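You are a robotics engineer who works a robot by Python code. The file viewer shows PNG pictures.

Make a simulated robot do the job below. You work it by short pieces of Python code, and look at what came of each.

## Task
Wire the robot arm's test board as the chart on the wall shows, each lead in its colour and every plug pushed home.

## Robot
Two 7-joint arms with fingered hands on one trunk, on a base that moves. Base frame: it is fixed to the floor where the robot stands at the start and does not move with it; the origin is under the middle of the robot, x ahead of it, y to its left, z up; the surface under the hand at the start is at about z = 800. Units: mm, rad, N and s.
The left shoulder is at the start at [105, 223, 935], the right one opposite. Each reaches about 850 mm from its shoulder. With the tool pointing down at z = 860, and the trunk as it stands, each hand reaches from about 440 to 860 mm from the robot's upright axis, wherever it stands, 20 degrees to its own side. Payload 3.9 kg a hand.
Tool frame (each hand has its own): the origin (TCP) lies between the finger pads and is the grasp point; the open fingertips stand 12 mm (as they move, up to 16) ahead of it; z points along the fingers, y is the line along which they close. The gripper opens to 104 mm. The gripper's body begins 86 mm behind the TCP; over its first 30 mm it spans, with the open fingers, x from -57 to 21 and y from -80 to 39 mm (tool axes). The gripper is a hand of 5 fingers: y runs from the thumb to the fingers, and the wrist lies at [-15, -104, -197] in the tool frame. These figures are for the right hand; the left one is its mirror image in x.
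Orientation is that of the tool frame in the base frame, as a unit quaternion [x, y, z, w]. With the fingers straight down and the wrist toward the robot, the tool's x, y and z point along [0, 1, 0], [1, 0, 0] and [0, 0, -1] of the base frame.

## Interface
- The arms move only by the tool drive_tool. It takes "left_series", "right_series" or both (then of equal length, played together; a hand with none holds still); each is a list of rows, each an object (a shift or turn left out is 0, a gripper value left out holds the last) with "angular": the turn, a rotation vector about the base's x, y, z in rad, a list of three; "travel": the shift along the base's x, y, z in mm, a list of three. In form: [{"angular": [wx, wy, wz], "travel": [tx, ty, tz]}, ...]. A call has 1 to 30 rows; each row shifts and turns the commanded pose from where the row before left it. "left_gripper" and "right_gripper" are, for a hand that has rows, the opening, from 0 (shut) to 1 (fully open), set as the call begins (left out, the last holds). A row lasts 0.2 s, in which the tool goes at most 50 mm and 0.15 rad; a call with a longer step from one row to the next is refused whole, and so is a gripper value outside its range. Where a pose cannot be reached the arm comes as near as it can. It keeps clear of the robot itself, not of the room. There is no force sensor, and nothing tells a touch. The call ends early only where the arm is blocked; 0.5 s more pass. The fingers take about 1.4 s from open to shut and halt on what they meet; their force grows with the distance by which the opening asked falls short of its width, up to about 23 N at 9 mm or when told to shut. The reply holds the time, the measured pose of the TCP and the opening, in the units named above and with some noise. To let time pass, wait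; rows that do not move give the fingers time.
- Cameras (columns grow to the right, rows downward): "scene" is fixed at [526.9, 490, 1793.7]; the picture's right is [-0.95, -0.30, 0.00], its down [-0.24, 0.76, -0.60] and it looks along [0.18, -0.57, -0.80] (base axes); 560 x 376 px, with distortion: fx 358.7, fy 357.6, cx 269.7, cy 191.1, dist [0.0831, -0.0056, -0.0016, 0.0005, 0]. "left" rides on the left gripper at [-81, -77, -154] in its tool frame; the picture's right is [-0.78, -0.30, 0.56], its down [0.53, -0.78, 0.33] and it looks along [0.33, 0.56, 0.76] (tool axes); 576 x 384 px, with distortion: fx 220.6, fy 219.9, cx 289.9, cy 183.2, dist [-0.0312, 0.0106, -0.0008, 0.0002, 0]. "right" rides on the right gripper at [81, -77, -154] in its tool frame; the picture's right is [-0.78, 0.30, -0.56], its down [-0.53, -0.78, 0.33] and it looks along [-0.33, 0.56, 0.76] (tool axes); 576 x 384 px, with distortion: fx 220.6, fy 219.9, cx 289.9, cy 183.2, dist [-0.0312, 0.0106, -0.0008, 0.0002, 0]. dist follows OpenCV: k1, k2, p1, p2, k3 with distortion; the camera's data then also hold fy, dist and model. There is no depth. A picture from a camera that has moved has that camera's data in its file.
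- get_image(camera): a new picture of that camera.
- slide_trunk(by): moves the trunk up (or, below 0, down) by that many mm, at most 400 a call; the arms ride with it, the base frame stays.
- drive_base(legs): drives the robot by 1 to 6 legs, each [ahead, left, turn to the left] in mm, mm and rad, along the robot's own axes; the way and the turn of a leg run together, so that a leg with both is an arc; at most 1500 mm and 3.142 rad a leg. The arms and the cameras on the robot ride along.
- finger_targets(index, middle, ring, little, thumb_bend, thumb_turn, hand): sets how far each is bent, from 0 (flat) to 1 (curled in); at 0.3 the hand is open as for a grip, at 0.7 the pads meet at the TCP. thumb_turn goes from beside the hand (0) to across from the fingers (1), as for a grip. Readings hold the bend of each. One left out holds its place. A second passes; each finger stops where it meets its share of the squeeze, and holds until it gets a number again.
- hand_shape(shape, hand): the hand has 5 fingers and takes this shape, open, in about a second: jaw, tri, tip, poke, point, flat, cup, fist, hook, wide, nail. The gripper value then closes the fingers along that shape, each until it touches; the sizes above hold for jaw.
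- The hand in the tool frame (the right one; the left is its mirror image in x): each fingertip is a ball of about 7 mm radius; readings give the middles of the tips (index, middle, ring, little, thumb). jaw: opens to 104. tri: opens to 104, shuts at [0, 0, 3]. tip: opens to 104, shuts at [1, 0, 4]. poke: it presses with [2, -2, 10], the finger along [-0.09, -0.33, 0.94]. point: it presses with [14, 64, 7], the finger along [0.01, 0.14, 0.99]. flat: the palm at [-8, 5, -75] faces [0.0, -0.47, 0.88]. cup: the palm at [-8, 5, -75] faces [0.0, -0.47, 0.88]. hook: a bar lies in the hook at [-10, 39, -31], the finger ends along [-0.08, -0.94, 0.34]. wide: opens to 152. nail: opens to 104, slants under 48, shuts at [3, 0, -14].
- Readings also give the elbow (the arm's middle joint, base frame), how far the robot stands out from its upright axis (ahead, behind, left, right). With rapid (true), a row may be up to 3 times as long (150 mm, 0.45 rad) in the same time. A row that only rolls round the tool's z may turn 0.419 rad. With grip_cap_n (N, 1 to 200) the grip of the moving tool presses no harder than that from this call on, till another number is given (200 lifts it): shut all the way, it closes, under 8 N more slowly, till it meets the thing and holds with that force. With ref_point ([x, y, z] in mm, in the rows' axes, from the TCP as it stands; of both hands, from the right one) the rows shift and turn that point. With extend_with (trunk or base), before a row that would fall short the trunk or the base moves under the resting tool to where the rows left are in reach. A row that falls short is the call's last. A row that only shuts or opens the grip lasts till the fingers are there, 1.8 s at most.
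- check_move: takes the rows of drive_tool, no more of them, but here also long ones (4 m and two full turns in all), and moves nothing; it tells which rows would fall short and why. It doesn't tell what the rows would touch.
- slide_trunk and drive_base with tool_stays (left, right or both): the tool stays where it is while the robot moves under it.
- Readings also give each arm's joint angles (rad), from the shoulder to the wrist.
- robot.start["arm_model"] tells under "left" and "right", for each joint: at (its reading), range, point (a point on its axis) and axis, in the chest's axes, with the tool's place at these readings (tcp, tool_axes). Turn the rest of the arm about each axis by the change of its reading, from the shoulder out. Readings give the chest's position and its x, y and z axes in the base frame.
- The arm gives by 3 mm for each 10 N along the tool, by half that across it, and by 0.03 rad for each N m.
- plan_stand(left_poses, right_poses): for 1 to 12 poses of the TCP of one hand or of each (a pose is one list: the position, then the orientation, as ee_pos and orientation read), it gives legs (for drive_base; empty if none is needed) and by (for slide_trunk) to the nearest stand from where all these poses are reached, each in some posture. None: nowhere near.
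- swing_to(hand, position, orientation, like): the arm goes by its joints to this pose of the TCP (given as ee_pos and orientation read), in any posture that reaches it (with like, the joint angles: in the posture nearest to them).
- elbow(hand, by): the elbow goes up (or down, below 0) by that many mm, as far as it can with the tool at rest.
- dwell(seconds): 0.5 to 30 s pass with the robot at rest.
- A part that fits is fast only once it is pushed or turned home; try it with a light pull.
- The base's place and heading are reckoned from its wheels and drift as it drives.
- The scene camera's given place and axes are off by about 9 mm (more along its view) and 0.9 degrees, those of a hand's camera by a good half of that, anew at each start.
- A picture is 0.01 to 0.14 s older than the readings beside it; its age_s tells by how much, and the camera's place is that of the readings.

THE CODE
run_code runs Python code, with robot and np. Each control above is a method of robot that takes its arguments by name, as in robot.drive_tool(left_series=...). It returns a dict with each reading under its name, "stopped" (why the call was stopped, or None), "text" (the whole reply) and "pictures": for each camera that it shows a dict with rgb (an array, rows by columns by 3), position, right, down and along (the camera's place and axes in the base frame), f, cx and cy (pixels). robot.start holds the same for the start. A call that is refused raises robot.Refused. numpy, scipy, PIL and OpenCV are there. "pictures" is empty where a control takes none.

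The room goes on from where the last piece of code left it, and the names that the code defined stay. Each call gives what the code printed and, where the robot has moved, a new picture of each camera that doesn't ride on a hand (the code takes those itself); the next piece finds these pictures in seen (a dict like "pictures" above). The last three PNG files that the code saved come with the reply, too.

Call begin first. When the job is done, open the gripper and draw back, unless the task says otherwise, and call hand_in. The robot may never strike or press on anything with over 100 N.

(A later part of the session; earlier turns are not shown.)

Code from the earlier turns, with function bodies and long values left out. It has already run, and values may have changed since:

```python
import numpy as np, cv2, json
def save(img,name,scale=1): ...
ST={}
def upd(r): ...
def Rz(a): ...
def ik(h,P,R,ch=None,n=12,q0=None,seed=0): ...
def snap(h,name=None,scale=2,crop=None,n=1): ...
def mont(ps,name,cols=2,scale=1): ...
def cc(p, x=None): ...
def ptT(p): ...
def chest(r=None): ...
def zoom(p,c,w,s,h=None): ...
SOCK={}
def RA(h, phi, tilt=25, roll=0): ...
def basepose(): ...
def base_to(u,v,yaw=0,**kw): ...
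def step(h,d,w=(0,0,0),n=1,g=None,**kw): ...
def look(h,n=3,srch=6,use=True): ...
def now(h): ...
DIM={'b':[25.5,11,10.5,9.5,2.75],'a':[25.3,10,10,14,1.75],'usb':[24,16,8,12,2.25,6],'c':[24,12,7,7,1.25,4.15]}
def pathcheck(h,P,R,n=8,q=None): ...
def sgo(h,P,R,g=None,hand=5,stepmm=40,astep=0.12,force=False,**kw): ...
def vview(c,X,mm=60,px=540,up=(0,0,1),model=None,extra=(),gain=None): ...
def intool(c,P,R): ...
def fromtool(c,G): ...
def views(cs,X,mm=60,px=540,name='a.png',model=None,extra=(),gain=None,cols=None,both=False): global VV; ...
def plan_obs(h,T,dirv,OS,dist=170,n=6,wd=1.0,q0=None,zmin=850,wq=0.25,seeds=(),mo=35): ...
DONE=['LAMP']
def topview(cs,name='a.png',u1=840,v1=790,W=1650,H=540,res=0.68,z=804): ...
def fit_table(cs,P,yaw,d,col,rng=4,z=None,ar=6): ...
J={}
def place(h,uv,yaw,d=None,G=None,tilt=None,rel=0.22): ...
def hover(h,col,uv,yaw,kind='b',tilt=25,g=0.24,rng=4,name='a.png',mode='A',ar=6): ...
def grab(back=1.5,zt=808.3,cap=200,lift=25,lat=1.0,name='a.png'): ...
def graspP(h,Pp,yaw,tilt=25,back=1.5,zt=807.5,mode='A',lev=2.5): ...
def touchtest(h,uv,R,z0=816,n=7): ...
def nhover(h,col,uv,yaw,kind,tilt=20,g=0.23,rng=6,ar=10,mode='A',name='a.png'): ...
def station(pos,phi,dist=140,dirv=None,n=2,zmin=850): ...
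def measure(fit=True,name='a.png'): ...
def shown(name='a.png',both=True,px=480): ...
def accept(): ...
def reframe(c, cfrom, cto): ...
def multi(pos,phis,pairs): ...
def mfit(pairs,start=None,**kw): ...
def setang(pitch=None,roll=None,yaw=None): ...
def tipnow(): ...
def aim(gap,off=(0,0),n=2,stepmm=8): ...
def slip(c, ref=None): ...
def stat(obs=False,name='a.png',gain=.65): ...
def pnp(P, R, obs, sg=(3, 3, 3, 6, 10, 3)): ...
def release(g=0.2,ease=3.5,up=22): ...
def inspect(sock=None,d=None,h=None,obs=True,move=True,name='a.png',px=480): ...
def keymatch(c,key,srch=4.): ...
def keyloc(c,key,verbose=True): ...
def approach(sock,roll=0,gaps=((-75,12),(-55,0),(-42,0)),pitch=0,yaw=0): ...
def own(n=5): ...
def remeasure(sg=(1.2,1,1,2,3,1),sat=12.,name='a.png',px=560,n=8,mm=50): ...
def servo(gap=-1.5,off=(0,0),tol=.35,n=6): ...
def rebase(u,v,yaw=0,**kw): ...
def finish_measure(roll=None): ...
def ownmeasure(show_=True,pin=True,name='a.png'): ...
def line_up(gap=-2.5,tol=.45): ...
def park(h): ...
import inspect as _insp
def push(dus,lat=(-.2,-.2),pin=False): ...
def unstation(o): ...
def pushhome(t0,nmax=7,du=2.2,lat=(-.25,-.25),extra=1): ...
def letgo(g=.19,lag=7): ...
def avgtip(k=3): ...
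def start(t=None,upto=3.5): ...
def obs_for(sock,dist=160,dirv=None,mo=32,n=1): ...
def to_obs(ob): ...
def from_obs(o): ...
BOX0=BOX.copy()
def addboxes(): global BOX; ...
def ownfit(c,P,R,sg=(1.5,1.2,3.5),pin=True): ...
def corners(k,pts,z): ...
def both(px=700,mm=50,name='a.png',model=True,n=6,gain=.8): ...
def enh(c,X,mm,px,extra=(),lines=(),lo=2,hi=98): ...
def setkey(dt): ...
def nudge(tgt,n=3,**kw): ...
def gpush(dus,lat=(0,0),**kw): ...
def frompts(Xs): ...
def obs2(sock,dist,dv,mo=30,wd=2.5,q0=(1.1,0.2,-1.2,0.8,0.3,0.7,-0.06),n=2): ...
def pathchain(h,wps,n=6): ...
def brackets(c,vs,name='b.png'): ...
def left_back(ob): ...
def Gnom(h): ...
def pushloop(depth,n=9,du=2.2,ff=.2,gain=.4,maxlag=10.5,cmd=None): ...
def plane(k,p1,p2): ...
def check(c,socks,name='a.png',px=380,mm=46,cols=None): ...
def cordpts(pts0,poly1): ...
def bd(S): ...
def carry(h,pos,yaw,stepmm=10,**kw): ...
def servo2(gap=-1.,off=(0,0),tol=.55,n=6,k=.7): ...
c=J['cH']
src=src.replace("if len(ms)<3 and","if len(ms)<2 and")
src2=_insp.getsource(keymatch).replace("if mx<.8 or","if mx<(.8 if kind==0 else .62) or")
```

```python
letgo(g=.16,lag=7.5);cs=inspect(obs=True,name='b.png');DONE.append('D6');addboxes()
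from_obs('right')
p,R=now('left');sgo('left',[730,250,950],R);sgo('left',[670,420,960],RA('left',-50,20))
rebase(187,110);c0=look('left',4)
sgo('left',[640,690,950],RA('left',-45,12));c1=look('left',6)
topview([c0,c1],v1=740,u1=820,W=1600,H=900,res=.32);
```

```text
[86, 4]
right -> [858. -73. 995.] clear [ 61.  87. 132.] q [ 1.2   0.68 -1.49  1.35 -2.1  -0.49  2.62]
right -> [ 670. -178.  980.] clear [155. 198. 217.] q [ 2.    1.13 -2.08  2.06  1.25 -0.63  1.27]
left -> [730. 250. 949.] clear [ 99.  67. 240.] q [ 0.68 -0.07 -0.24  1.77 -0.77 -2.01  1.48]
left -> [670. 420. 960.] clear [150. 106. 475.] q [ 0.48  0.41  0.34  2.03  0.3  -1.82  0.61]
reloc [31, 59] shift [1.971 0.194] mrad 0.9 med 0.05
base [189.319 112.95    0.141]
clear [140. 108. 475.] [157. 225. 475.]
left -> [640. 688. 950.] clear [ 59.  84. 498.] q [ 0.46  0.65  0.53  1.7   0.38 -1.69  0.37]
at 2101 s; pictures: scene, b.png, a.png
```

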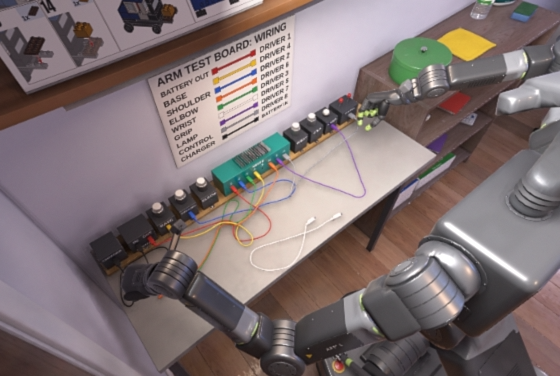

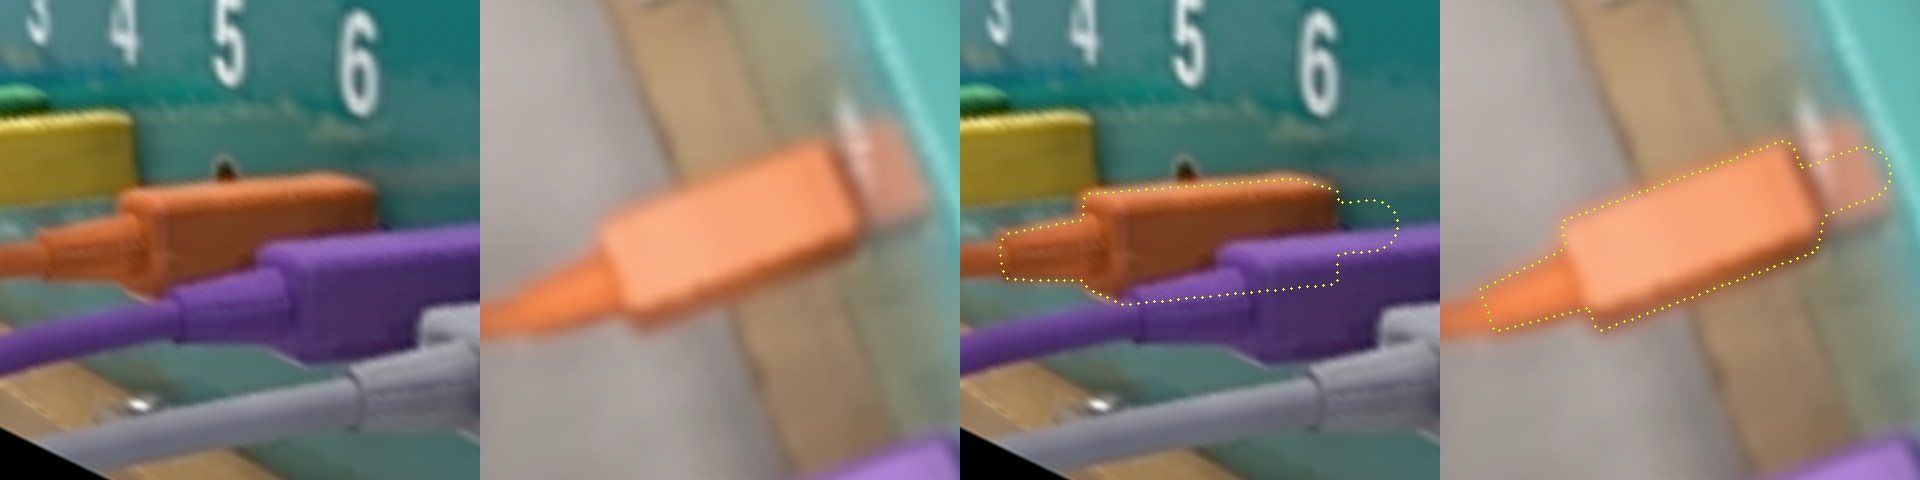

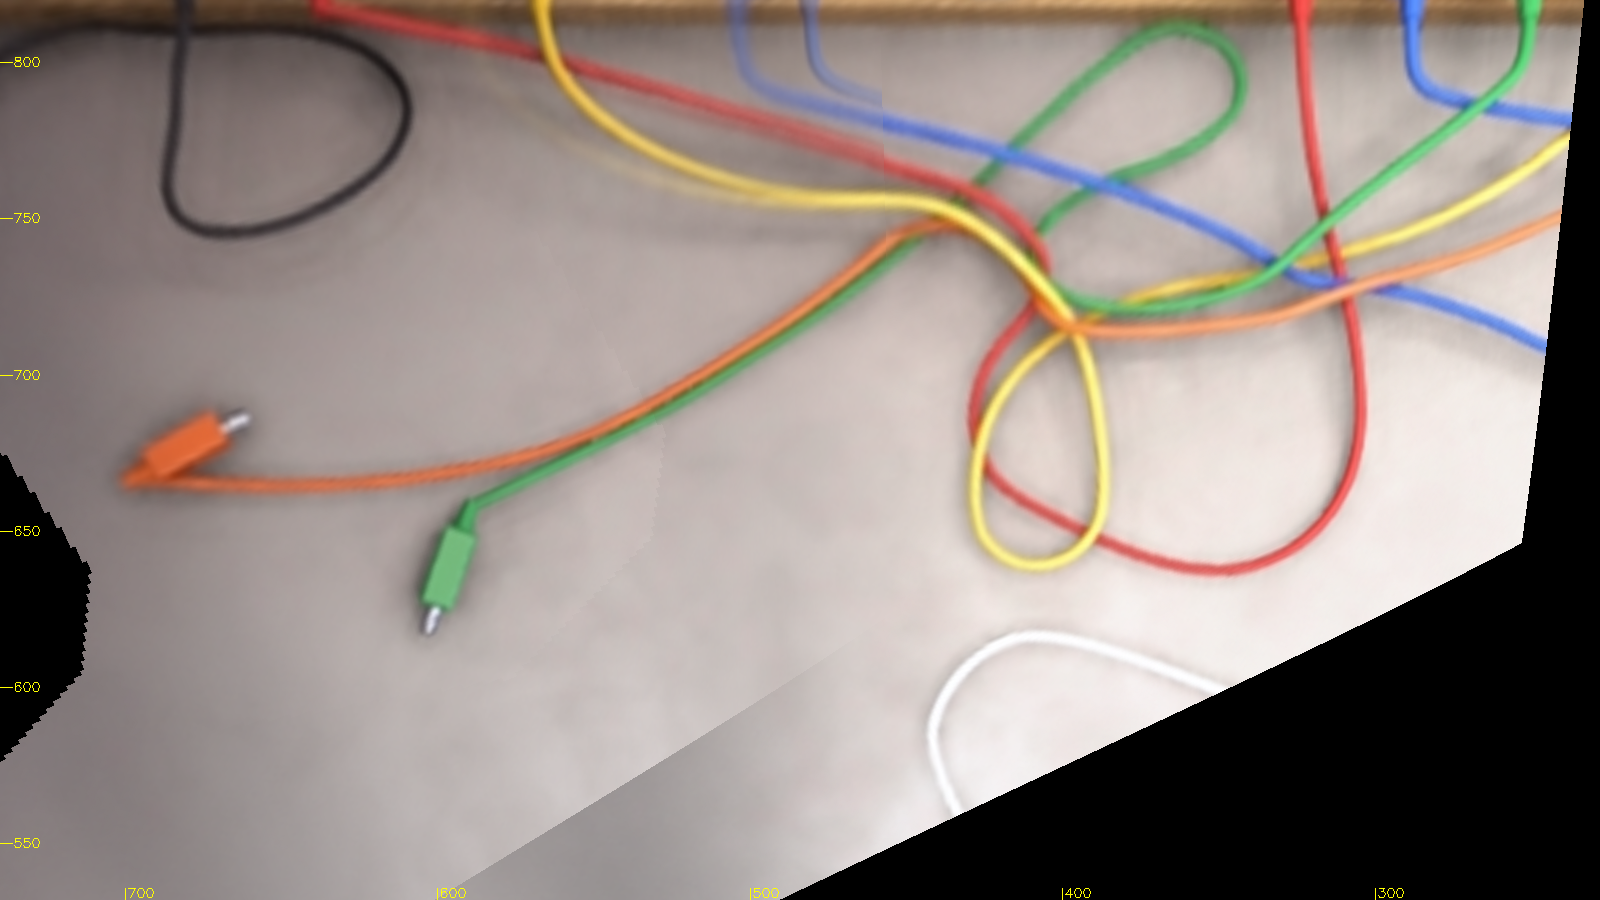

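```python
import inspect as _insp
print(basepose(), now('left')[0].round(), ST['left_joint angles'], ptT(ST['left_elbow']).round())
c=look('left',5); print(c['nm'], c['position'].round())
cR=look('right',5); print(cR['nm'])
cS=cc(snap('scene',n=4))
im=topview([c,cR,cS],name='a.png')
topview([c],name='b.png',u1=800,v1=790,W=1100,H=880,res=.28)
```

```text
[189.235 112.895   0.141] [640. 688. 950.] [0.456, 0.653, 0.532, 1.7, 0.384, -1.688, 0.374] [329. 543. 935.]
17 [ 620.  596. 1115.]
60
at 2101 s; pictures: a.png, b.png
```

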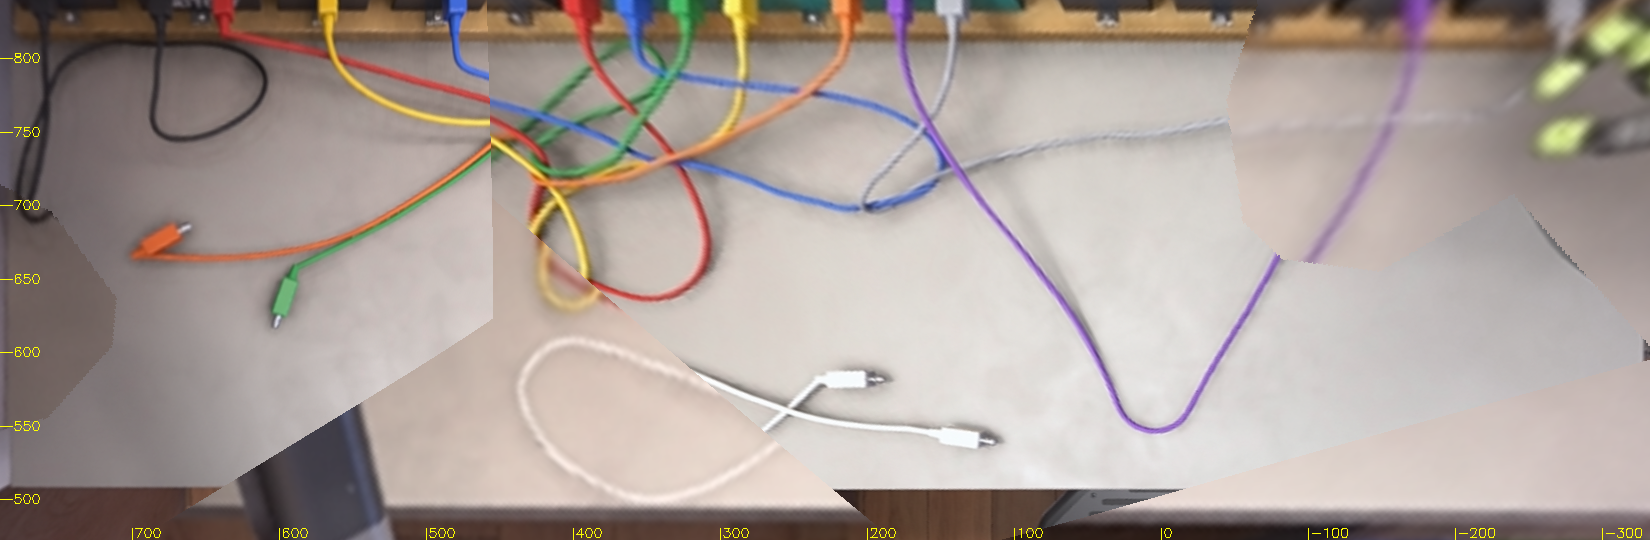

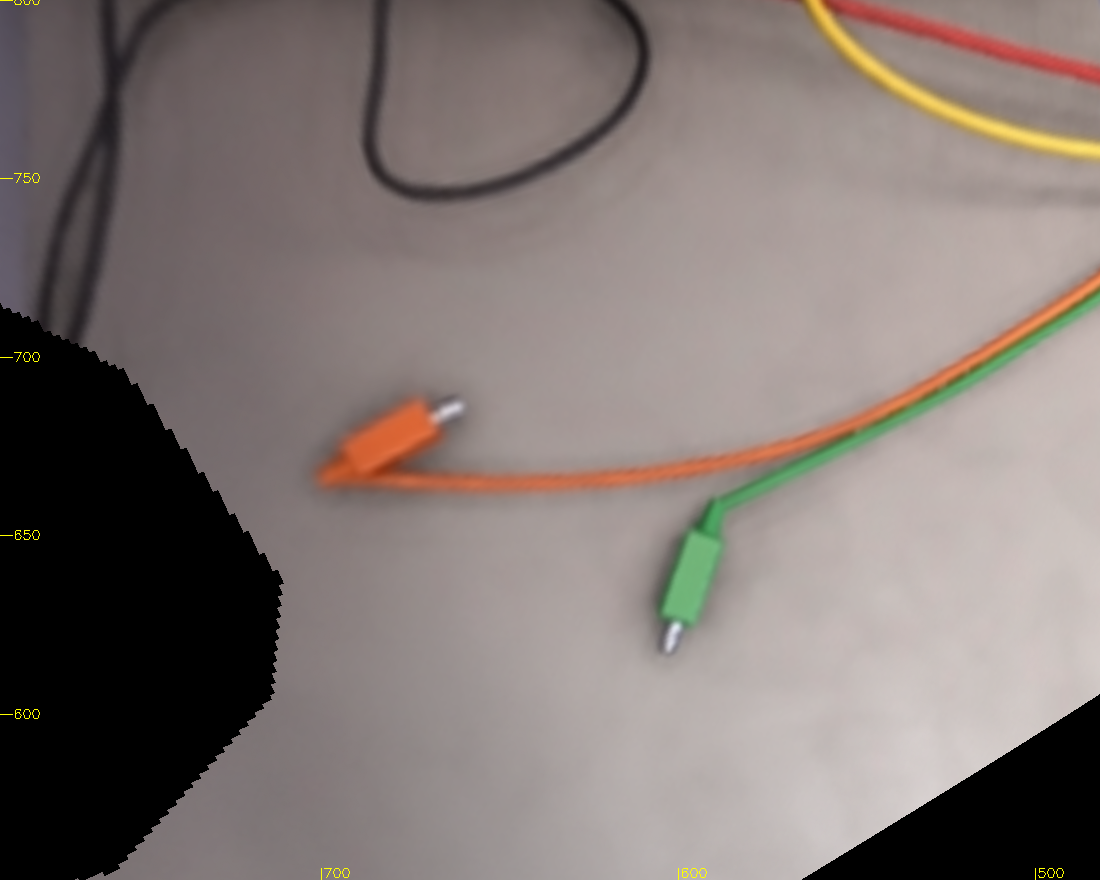

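```python
print(DIM)
hover('left','orange',(677.5,680.5),-61,rng=4,g=.2)
topview([J['cs'][1]],name='b.png',u1=720,v1=730,W=1000,H=800,res=.1,z=802)
```

```text
{'b': [25.3, 10.2, 10.2, 9.5, 2.75], 'a': [25.3, 9.3, 9.6, 14, 1.75], 'usb': [25, 15.5, 8, 9.4, 2.25, 6], 'c': [25, 11.8, 7, 6.5, 1.25, 4.15]}
Traceback (most recent call last):
  File "code275", line 2, in <module>
    hover('left','orange',(677.5,680.5),-61,rng=4,g=.2)
    ~~~~~^^^^^^^^^^^^^^^^^^^^^^^^^^^^^^^^^^^^^^^^^^^^^^
  File "code59", line 10, in hover
    sgo(h,P-ax*40+[0,0,65],R,g=g);c1=look(h)
    ~~~^^^^^^^^^^^^^^^^^^^^^^^^^^
  File "code32", line 15, in sgo
    if not force and (pc['hand']<hand or pc['arm']<5 or pc['oth']<10): raise RuntimeError('path %s %s'%(h,pc))
                                                                       ^^^^^^^^^^^^^^^^^^^^^^^^^^^^^^^^^^^^^^^
RuntimeError: path left {'ik': np.float64(0.001070256862268035), 'hand': np.float64(2.7585769469513295), 'arm': np.float64(1.1789275517862308), 'oth': np.float64(496.8171380284406), 'q': array([ 0.43 ,  0.635,  0.707,  1.317,  0.739, -1.42 , -0.078])}
at 2101 s; pictures: none, as the robot has not moved
```

```python
for tilt in (0,5,10,15):
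    P,R=graspP('left',[677.5,680.5,805.1],-61,tilt);ax=Rz(-61)[:,0]
    print(tilt,{k:np.round(v,2) for k,v in pathcheck('left',P-ax*40+[0,0,65],R).items()})
hover('left','orange',(677.5,680.5),-61,rng=4,g=.2,tilt=5)
topview([J['cs'][1]],name='b.png',u1=720,v1=730,W=1000,H=800,res=.1,z=802)
```

```text
0 {'ik': np.float64(0.0), 'hand': np.float64(37.93), 'arm': np.float64(65.23), 'oth': np.float64(498.25), 'q': array([ 0.38,  0.69,  0.44,  1.5 ,  0.44, -1.41,  0.06])}
5 {'ik': np.float64(0.0), 'hand': np.float64(33.16), 'arm': np.float64(51.78), 'oth': np.float64(498.11), 'q': array([ 0.39,  0.67,  0.5 ,  1.47,  0.5 , -1.4 ,  0.03])}
10 {'ik': np.float64(0.0), 'hand': np.float64(28.73), 'arm': np.float64(38.58), 'oth': np.float64(497.97), 'q': array([ 0.39,  0.66,  0.55,  1.44,  0.57, -1.4 ,  0.  ])}
15 {'ik': np.float64(0.0), 'hand': np.float64(24.65), 'arm': np.float64(25.7), 'oth': np.float64(497.77), 'q': array([ 0.4 ,  0.65,  0.61,  1.4 ,  0.63, -1.41, -0.02])}
left -> [657. 719. 875.] clear [ 32.  51. 500.] q [ 0.38  0.68  0.49  1.47  0.51 -1.4   0.03]
plug [678.1 680.2] yaw -60.3 score 0.43
matches 15 12 bias [-0.2 -1.1  0.5] clear [ 29.  61. 497.]
at 2103 s; pictures: scene, a.png, b.png
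```

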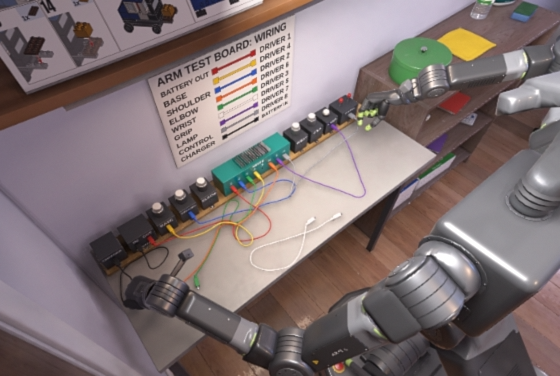

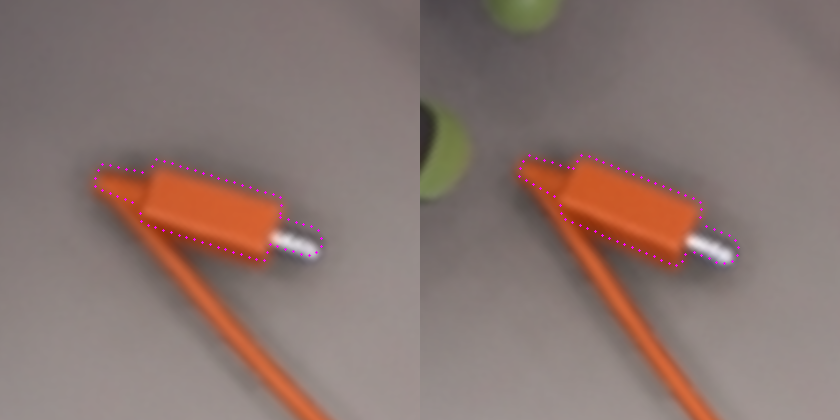

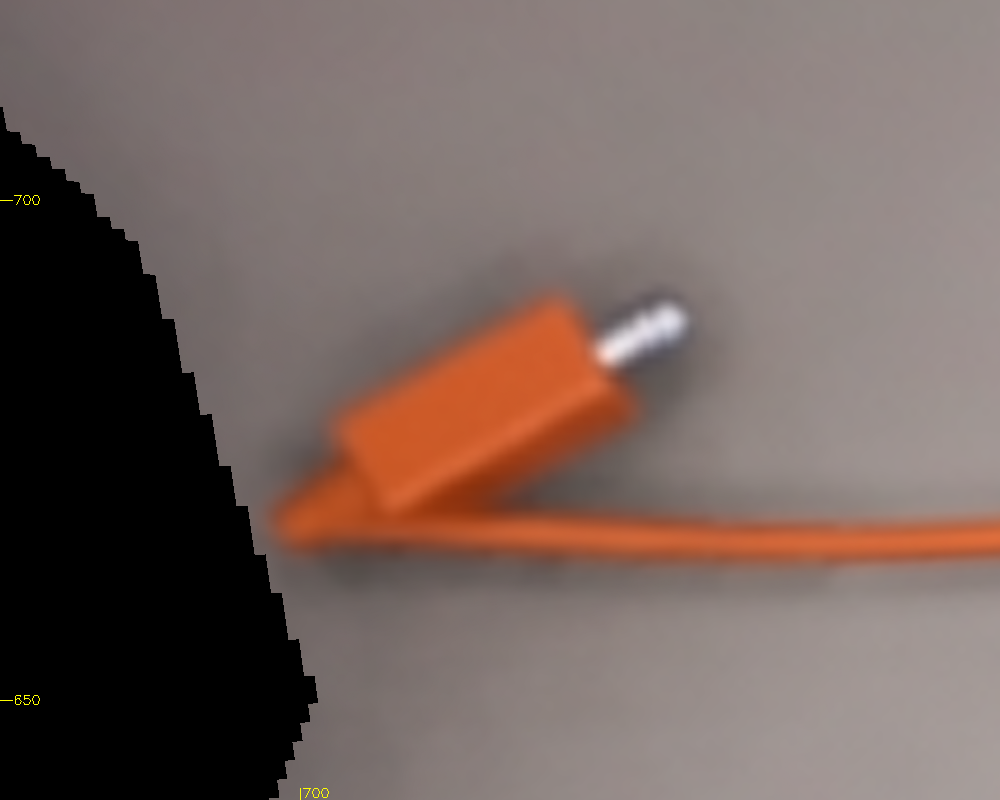

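```python
print(BOX0); print({k:v for k,v in ST.items() if 'stand' in k or 'out' in k or 'base' in k or 'reach' in k})
print({k:SOCK[k].round(1) for k in SOCK})
print(ST['text'][:1500])
cS=cc(snap('scene',n=6))
save(zoom(cS,(450,130),110,5) if False else cv2.resize(cS['rgb'][0:300,300:560],None,fx=4,fy=4,interpolation=cv2.INTER_CUBIC),'a.png')
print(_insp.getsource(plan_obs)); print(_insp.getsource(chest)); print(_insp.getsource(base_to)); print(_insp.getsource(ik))
```

```text
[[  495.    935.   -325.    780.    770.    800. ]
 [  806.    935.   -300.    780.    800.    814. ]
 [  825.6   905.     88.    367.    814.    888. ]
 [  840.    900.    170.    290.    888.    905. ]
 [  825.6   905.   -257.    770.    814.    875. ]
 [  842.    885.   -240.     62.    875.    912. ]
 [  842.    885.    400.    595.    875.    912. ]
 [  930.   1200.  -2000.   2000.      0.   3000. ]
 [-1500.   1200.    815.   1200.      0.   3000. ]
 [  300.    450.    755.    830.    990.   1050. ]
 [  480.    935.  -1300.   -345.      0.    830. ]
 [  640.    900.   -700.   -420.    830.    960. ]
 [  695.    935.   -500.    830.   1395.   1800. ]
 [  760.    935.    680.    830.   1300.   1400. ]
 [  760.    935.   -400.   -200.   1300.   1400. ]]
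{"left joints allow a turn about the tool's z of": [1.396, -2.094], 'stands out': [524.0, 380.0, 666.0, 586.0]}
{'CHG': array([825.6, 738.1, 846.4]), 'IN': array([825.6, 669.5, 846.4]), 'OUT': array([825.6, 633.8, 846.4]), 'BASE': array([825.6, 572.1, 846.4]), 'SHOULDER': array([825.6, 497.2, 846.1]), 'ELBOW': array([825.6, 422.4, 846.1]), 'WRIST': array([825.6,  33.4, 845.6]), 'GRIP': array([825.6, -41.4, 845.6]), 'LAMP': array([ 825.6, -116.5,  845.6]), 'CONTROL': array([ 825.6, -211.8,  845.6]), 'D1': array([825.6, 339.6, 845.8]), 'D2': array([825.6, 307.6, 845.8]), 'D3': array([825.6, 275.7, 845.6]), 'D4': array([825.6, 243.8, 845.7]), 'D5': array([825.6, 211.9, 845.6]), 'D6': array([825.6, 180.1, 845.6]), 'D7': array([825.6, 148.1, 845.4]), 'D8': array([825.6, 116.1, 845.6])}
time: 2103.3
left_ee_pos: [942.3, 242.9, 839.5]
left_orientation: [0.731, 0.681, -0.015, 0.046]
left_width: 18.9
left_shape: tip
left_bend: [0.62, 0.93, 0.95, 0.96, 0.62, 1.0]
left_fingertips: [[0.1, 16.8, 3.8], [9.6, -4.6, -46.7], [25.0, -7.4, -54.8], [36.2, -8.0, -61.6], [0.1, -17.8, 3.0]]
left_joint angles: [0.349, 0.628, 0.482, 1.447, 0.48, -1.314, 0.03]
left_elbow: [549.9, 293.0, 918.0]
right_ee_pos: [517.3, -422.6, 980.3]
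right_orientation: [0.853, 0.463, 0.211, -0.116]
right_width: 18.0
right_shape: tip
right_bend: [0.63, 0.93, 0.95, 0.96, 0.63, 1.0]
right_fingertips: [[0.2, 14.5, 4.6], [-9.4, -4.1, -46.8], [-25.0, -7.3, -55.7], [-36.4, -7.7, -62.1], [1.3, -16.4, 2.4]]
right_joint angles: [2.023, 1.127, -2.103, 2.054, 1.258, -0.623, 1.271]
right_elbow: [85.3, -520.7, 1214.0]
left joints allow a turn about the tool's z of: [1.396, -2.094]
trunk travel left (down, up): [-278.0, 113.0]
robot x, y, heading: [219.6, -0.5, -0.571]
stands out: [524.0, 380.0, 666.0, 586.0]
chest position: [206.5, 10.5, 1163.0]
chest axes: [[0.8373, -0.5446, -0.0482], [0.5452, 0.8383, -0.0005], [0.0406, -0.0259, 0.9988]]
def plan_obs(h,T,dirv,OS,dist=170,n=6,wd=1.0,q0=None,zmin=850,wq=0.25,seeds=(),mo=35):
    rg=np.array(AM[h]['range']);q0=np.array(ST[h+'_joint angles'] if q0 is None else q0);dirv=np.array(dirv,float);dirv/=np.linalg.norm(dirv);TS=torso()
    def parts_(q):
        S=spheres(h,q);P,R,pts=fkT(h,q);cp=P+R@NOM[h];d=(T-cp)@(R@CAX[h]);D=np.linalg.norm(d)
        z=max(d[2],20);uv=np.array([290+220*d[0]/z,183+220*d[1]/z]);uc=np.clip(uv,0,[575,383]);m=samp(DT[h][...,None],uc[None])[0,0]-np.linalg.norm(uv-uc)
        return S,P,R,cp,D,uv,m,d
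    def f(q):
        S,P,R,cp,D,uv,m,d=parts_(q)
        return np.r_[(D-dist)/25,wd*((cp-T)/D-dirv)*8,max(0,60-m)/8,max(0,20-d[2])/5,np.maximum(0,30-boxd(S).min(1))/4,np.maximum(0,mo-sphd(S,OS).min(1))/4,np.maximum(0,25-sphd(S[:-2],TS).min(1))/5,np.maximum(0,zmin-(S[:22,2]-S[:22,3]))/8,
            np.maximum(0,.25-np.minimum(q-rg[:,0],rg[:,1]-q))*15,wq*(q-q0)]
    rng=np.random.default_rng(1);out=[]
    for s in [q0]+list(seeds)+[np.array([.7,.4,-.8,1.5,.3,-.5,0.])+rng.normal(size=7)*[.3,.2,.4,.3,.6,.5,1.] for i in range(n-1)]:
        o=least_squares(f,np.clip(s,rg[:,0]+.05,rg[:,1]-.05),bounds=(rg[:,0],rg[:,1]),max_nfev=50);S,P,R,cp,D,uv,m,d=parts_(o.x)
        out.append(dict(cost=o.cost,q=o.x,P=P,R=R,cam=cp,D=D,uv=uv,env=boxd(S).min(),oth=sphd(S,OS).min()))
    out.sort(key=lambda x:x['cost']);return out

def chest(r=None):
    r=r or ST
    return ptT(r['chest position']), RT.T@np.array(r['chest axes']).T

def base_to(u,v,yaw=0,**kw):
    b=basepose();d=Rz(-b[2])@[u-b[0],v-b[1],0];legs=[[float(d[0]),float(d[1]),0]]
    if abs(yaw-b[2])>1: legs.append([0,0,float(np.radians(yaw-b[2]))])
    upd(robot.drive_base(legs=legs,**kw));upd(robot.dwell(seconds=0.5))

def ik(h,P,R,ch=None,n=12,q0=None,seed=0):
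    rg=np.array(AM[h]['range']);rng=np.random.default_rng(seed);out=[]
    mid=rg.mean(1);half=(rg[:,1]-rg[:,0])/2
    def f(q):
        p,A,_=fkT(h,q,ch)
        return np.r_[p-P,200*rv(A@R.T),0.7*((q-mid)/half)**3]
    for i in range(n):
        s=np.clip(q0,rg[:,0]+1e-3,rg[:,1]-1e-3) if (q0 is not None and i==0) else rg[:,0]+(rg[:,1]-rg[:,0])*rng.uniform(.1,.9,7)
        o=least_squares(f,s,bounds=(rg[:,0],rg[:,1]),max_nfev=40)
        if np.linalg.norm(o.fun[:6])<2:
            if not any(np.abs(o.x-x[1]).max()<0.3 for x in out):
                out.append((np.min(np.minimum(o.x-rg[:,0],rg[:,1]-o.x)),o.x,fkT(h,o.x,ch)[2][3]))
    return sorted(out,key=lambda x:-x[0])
at 2103 s; pictures: a.png
```

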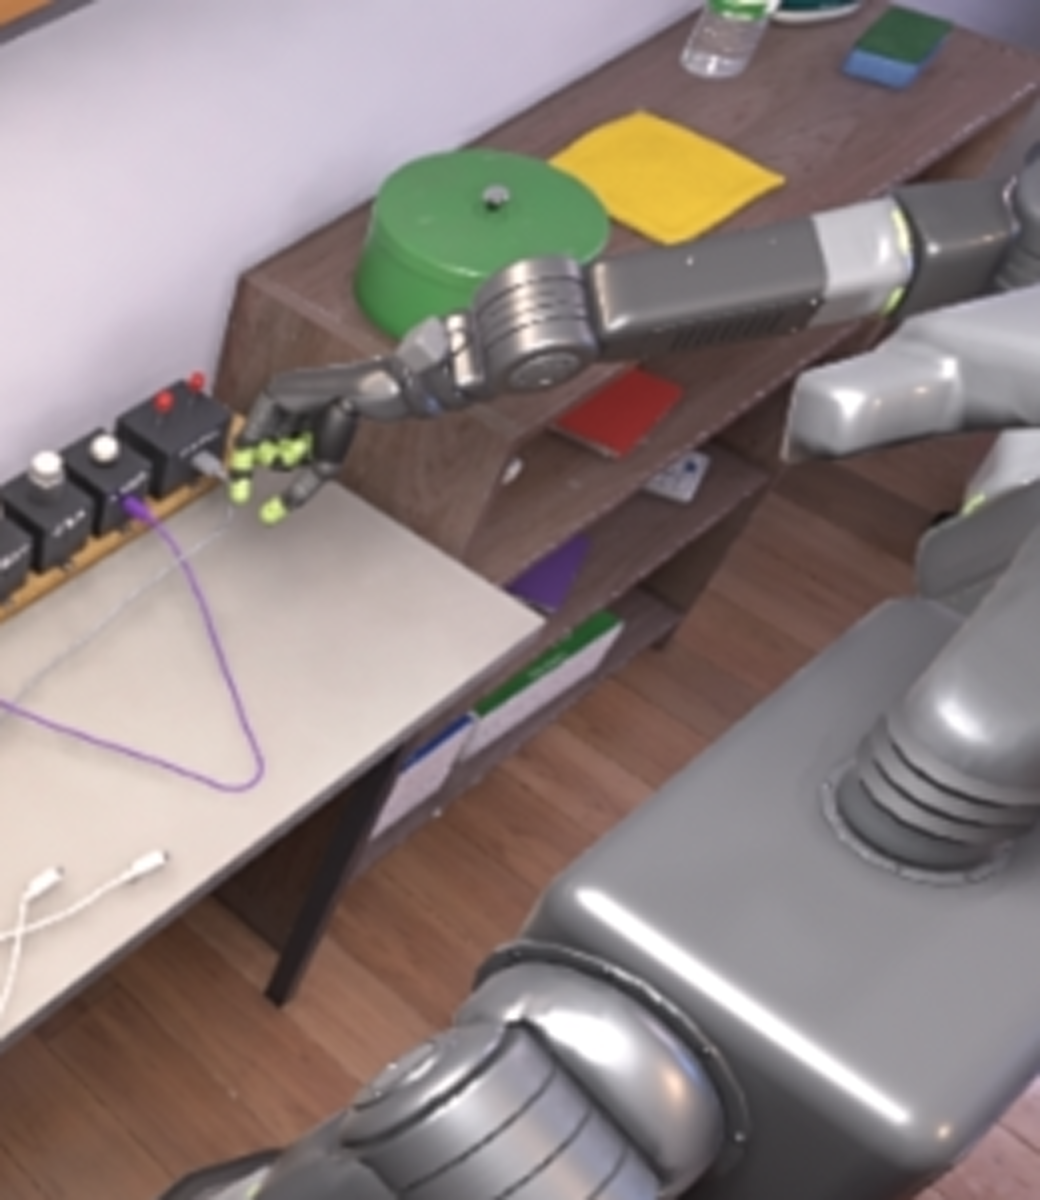

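```python
p,R=now('left');sgo('left',p+[0,-10,35],R)
hover('left','green',(638,596),163,rng=4,g=.2,tilt=0,mode='B')
```

```text
left -> [664. 699. 873.] clear [ 51.  67. 498.] q [ 0.38  0.65  0.47  1.52  0.48 -1.41  0.07]
left -> [601. 607. 876.] clear [ 64. 123. 476.] q [ 0.34  0.39  0.27  1.93 -0.28 -1.89  0.8 ]
plug [638.6 597.2] yaw 158.0 score 0.52
matches 10 0 bias [ 0.2 -1.3  0.4] clear [ 27. 108. 472.]
at 2108 s; pictures: scene, a.png
```

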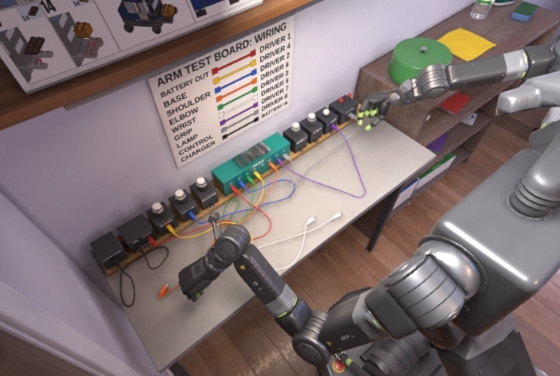

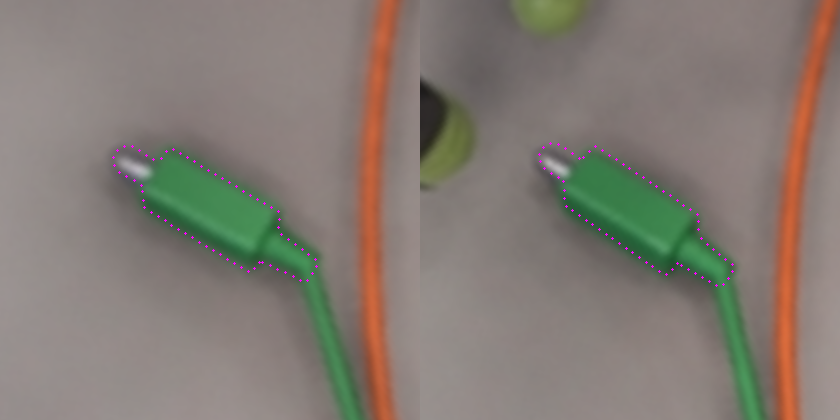

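```python
grab(back=1,zt=808,lat=0)
```

```text
tips [[645.5, 612.8, 810.8], [633.6, 580.2, 809.0]]
width 1.7 [-1.2, 8.4, 4.0] [-0.2, -12.4, 3.1]
at 2114 s; pictures: scene, a.png
```

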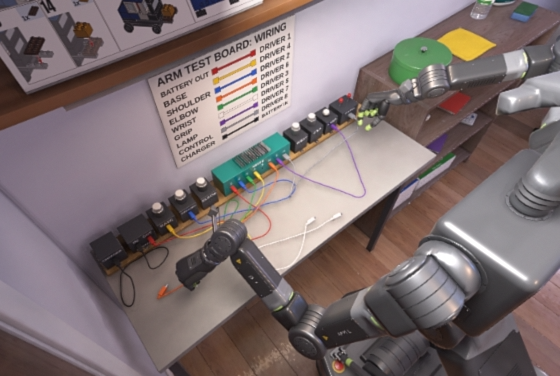

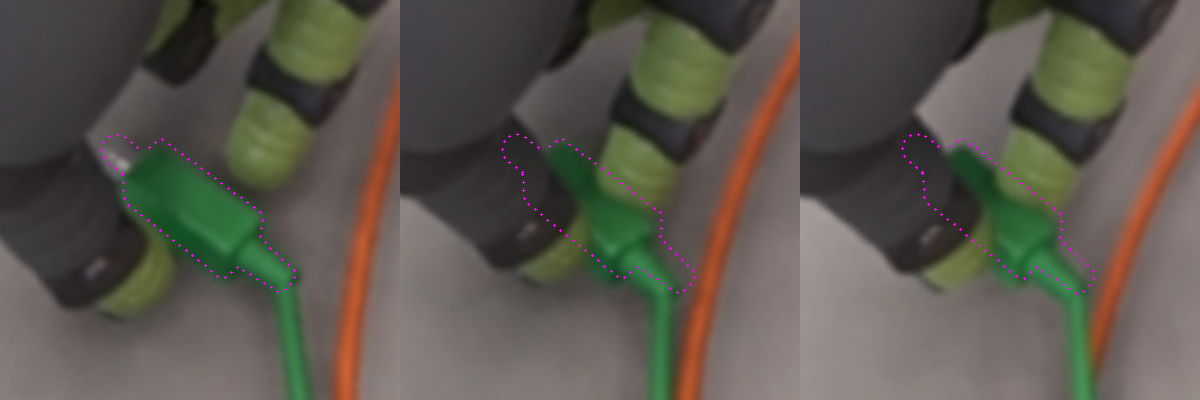

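```python
h='left'
step(h,[0,0,-25],n=5);upd(robot.dwell(seconds=.5));step(h,[0,0,0],g=.19);upd(robot.dwell(seconds=.5))
step(h,[0,0,-2.2],n=2);upd(robot.dwell(seconds=.5));c1=look(h,use=False)
print(c1['nm'],'tips',(c1['Pt']+c1['tips'][[0,4]]@c1['Rt'].T).round(1).tolist())
Pp,yaw=fit_table([c1],J['Pp'],J['yaw'],J['d'],'green',4)
views([c1],Pp,mm=70,px=600,model=(Pp,Rz(yaw),J['d'],(255,0,255)))
```

```text
0 tips [[648.4, 614.2, 810.0], [634.2, 579.0, 809.0]]
plug [640.  595.9] yaw 163.2 score 0.53
at 2119 s; pictures: scene, a.png
```

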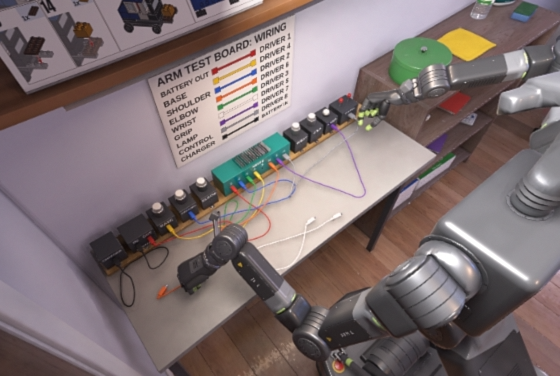

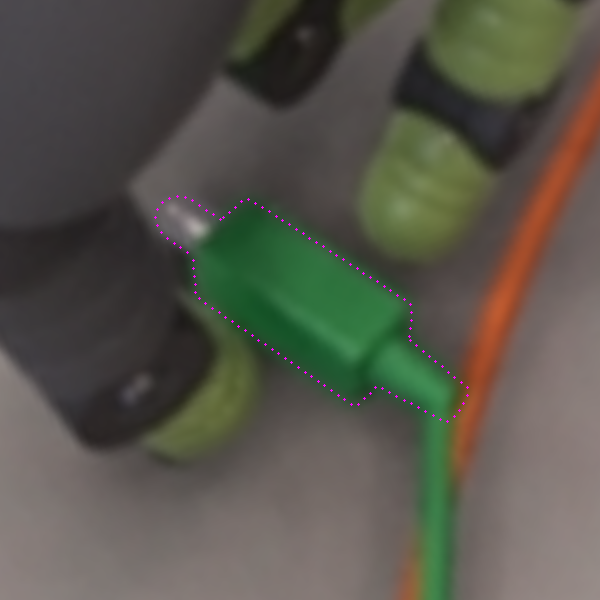

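```python
p,R=now(h);ax=np.cross(R[:,1],[0,0,1]);ax/=np.linalg.norm(ax)
step(h,[-1.5,.5,-.5],w=-ax*np.radians(2)+np.array([0,0,np.radians(2)]),n=2);upd(robot.dwell(seconds=.5));c1=look(h,use=False)
print('tips',(c1['Pt']+c1['tips'][[0,4]]@c1['Rt'].T).round(1).tolist())
step(h,[0,0,0],g=0,grip_cap_n=200);upd(robot.dwell(seconds=.5));c2=look(h,use=False)
tm=c2['tips'][[0,4]].mean(0);Pl,Rl=intool(c2,Pp,Rz(yaw));Pl[1]=tm[1]+.3;J['G']=(Pl,Rl)
step(h,[0,0,25],n=4);c3=look(h);print('width',ST[h+'_width'],ST[h+'_fingertips'][0],ST[h+'_fingertips'][4])
mont([vview(c,c['Pt']+c['Rt']@[0,0,5],70,400,model=(*fromtool(c,J['G']),J['d'])) for c in(c1,c2,c3)],'a.png',3)
```

```text
tips [[644.8, 610.2, 809.8], [635.7, 584.5, 810.3]]
width 3.0 [-1.0, 9.8, 3.6] [0.3, -11.1, 2.9]
at 2123 s; pictures: scene, a.png
```

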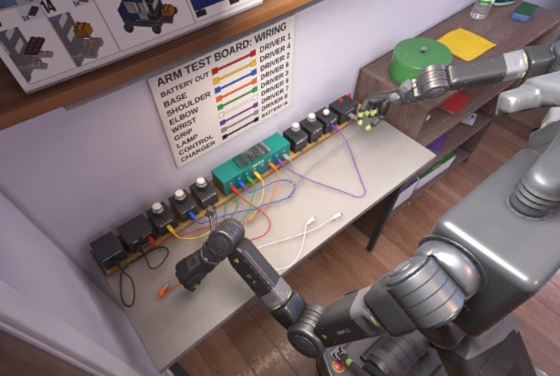

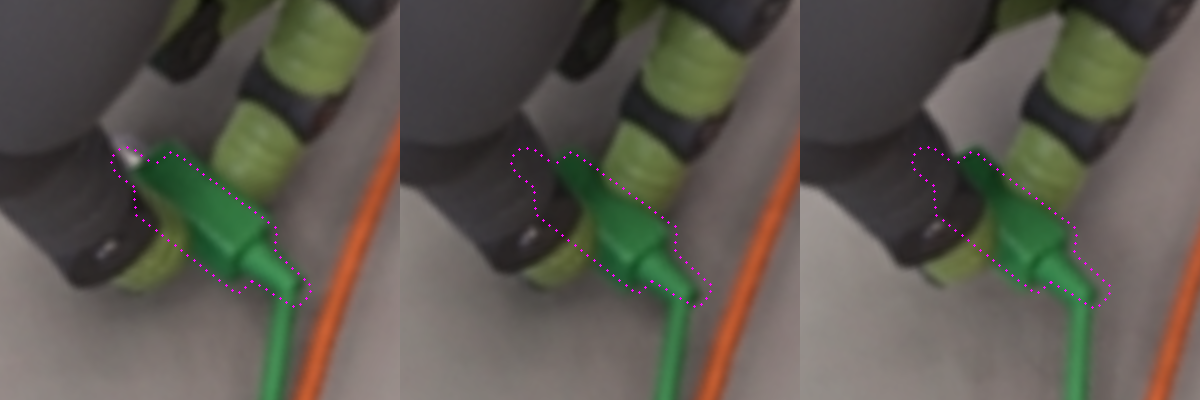

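```python
carry('left',(610,560,860),155)
carry('left',(580,450,880),145)
carry('left',(600,340,880),140)
print(ST['left_width'])
c=look('left',3);cR=look('right',3,use=False);cS=cc(snap('scene',n=4))
mont([vview(cR,(700,380,830),420,700),vview(cS,(700,420,830),520,700)],'a.png',2)
```

```text
left -> [609. 563. 869.] clear [ 57. 123. 473.] q [ 0.31  0.36  0.22  2.01 -0.2  -1.88  0.72]
left -> [578. 453. 887.] clear [ 77. 130. 378.] q [ 0.27  0.14  0.09  2.28 -0.38 -2.01  0.57]
left -> [600. 341. 890.] clear [ 80. 118. 271.] q [ 0.32 -0.08 -0.17  2.22 -0.63 -2.01  0.59]
2.7
at 2131 s; pictures: scene, a.png
```

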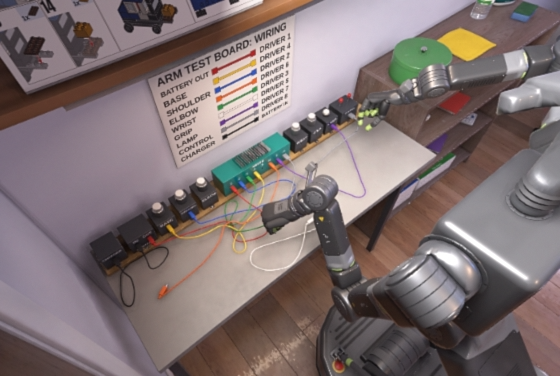

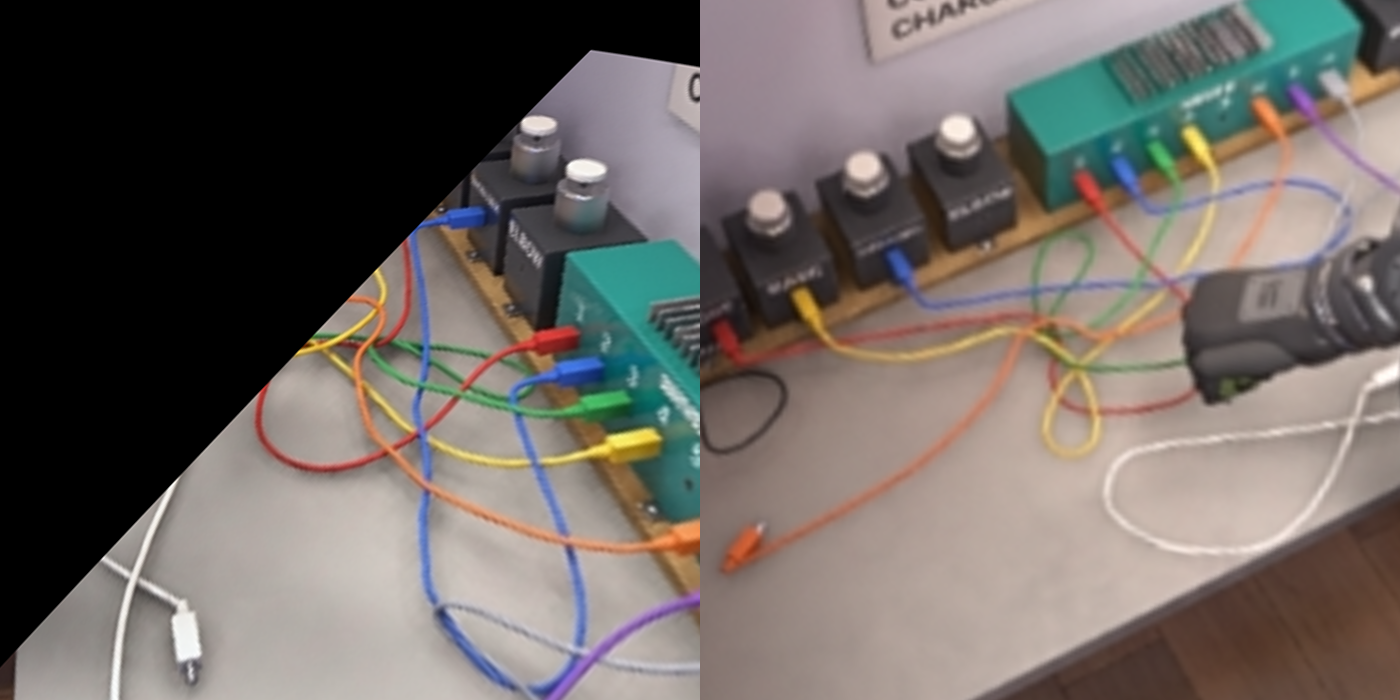

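```python
carry('left',(630,260,870),128)
carry('left',(645,190,850),122)
print(ST['left_width'])
c=look('left',3);cR=look('right',3,use=False);cS=cc(snap('scene',n=4))
mont([vview(cR,(700,330,830),420,700),vview(cS,(700,380,830),520,700)],'a.png',2)
```

```text
left -> [630. 263. 877.] clear [ 67.  99. 203.] q [ 0.4  -0.02 -0.4   2.08 -0.47 -2.    0.74]
left -> [645. 193. 859.] clear [ 48.  86. 138.] q [ 0.47 -0.02 -0.59  1.94 -0.38 -1.95  0.89]
2.7
at 2135 s; pictures: scene, a.png
```

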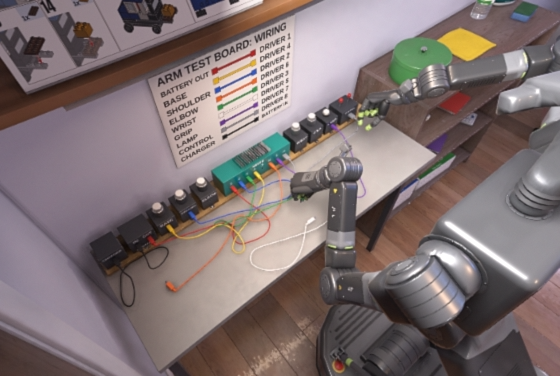

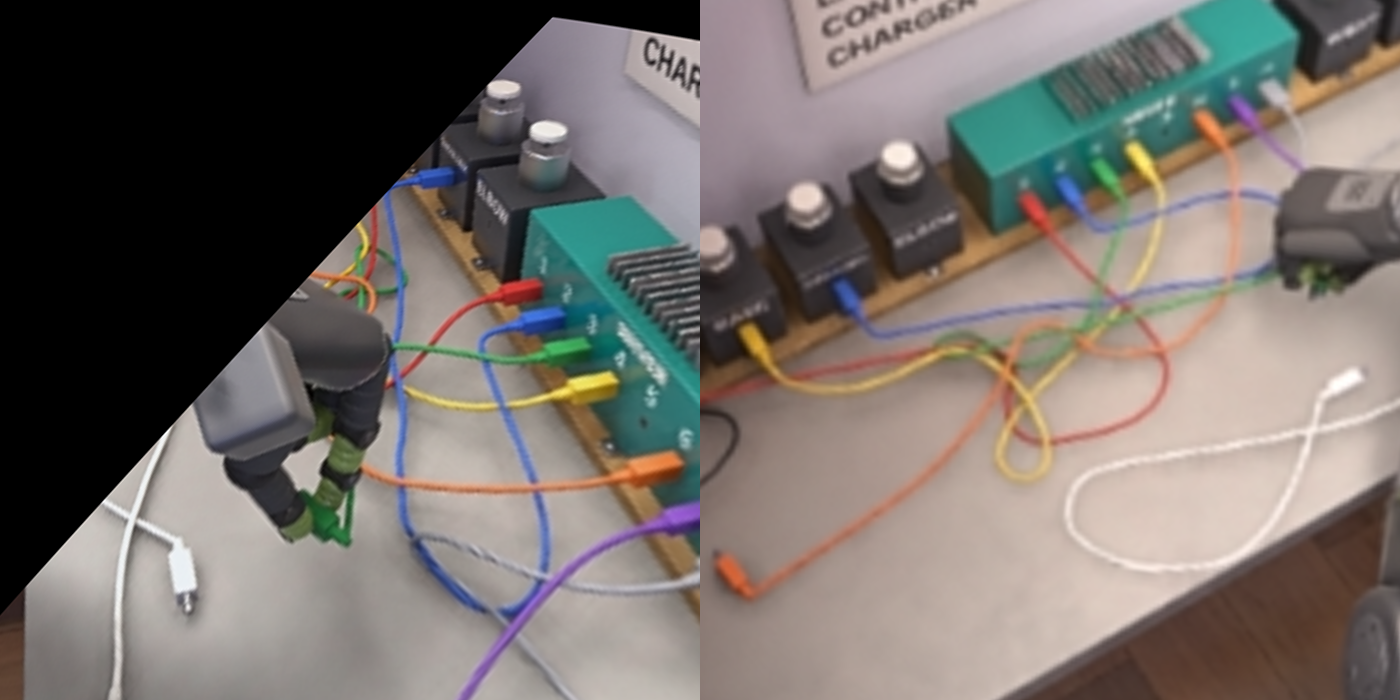

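```python
carry('left',(640,222,835),135)
place('left',(636,226),140)
print(now('left')[0])
c0=look('left',3)
sgo('left',[640,300,930],RA('left',-45,12))
sgo('left',[680,480,900],RA('left',-45,12));c1=look('left',6)
sgo('left',[690,520,880],RA('left',-10,12));c2=look('left',6)
print(c1['nm'],c2['nm'],c1['position'],c2['position'])
mont([vview(c,(735,420,805),260,800) for c in (c1,c2)],'a.png',2)
topview([c0,c1,c2,look('right',3)],name='b.png')
```

```text
left -> [640. 223. 843.] clear [ 34.  92. 152.] q [ 0.44 -0.03 -0.55  1.91 -0.5  -2.    1.01]
left -> [635. 229. 835.] clear [ 24.  95. 156.] q [ 0.41 -0.04 -0.55  1.9  -0.54 -2.    1.08]
[635.865 228.856 844.749]
left -> [641. 300. 930.] clear [120.  89. 243.] q [ 0.45 -0.1  -0.19  2.19 -0.5  -2.02  0.71]
left -> [681. 480. 900.] clear [ 89. 101. 429.] q [ 0.43  0.29  0.16  1.99  0.   -1.78  0.66]
left -> [690. 521. 880.] clear [ 70.  81. 434.] q [ 0.52  0.19  0.13  1.8  -0.44 -1.84  1.08]
23 21 [ 660.203  388.534 1065.661] [ 725.064  433.663 1045.869]
at 2149 s; pictures: scene, a.png, b.png
```

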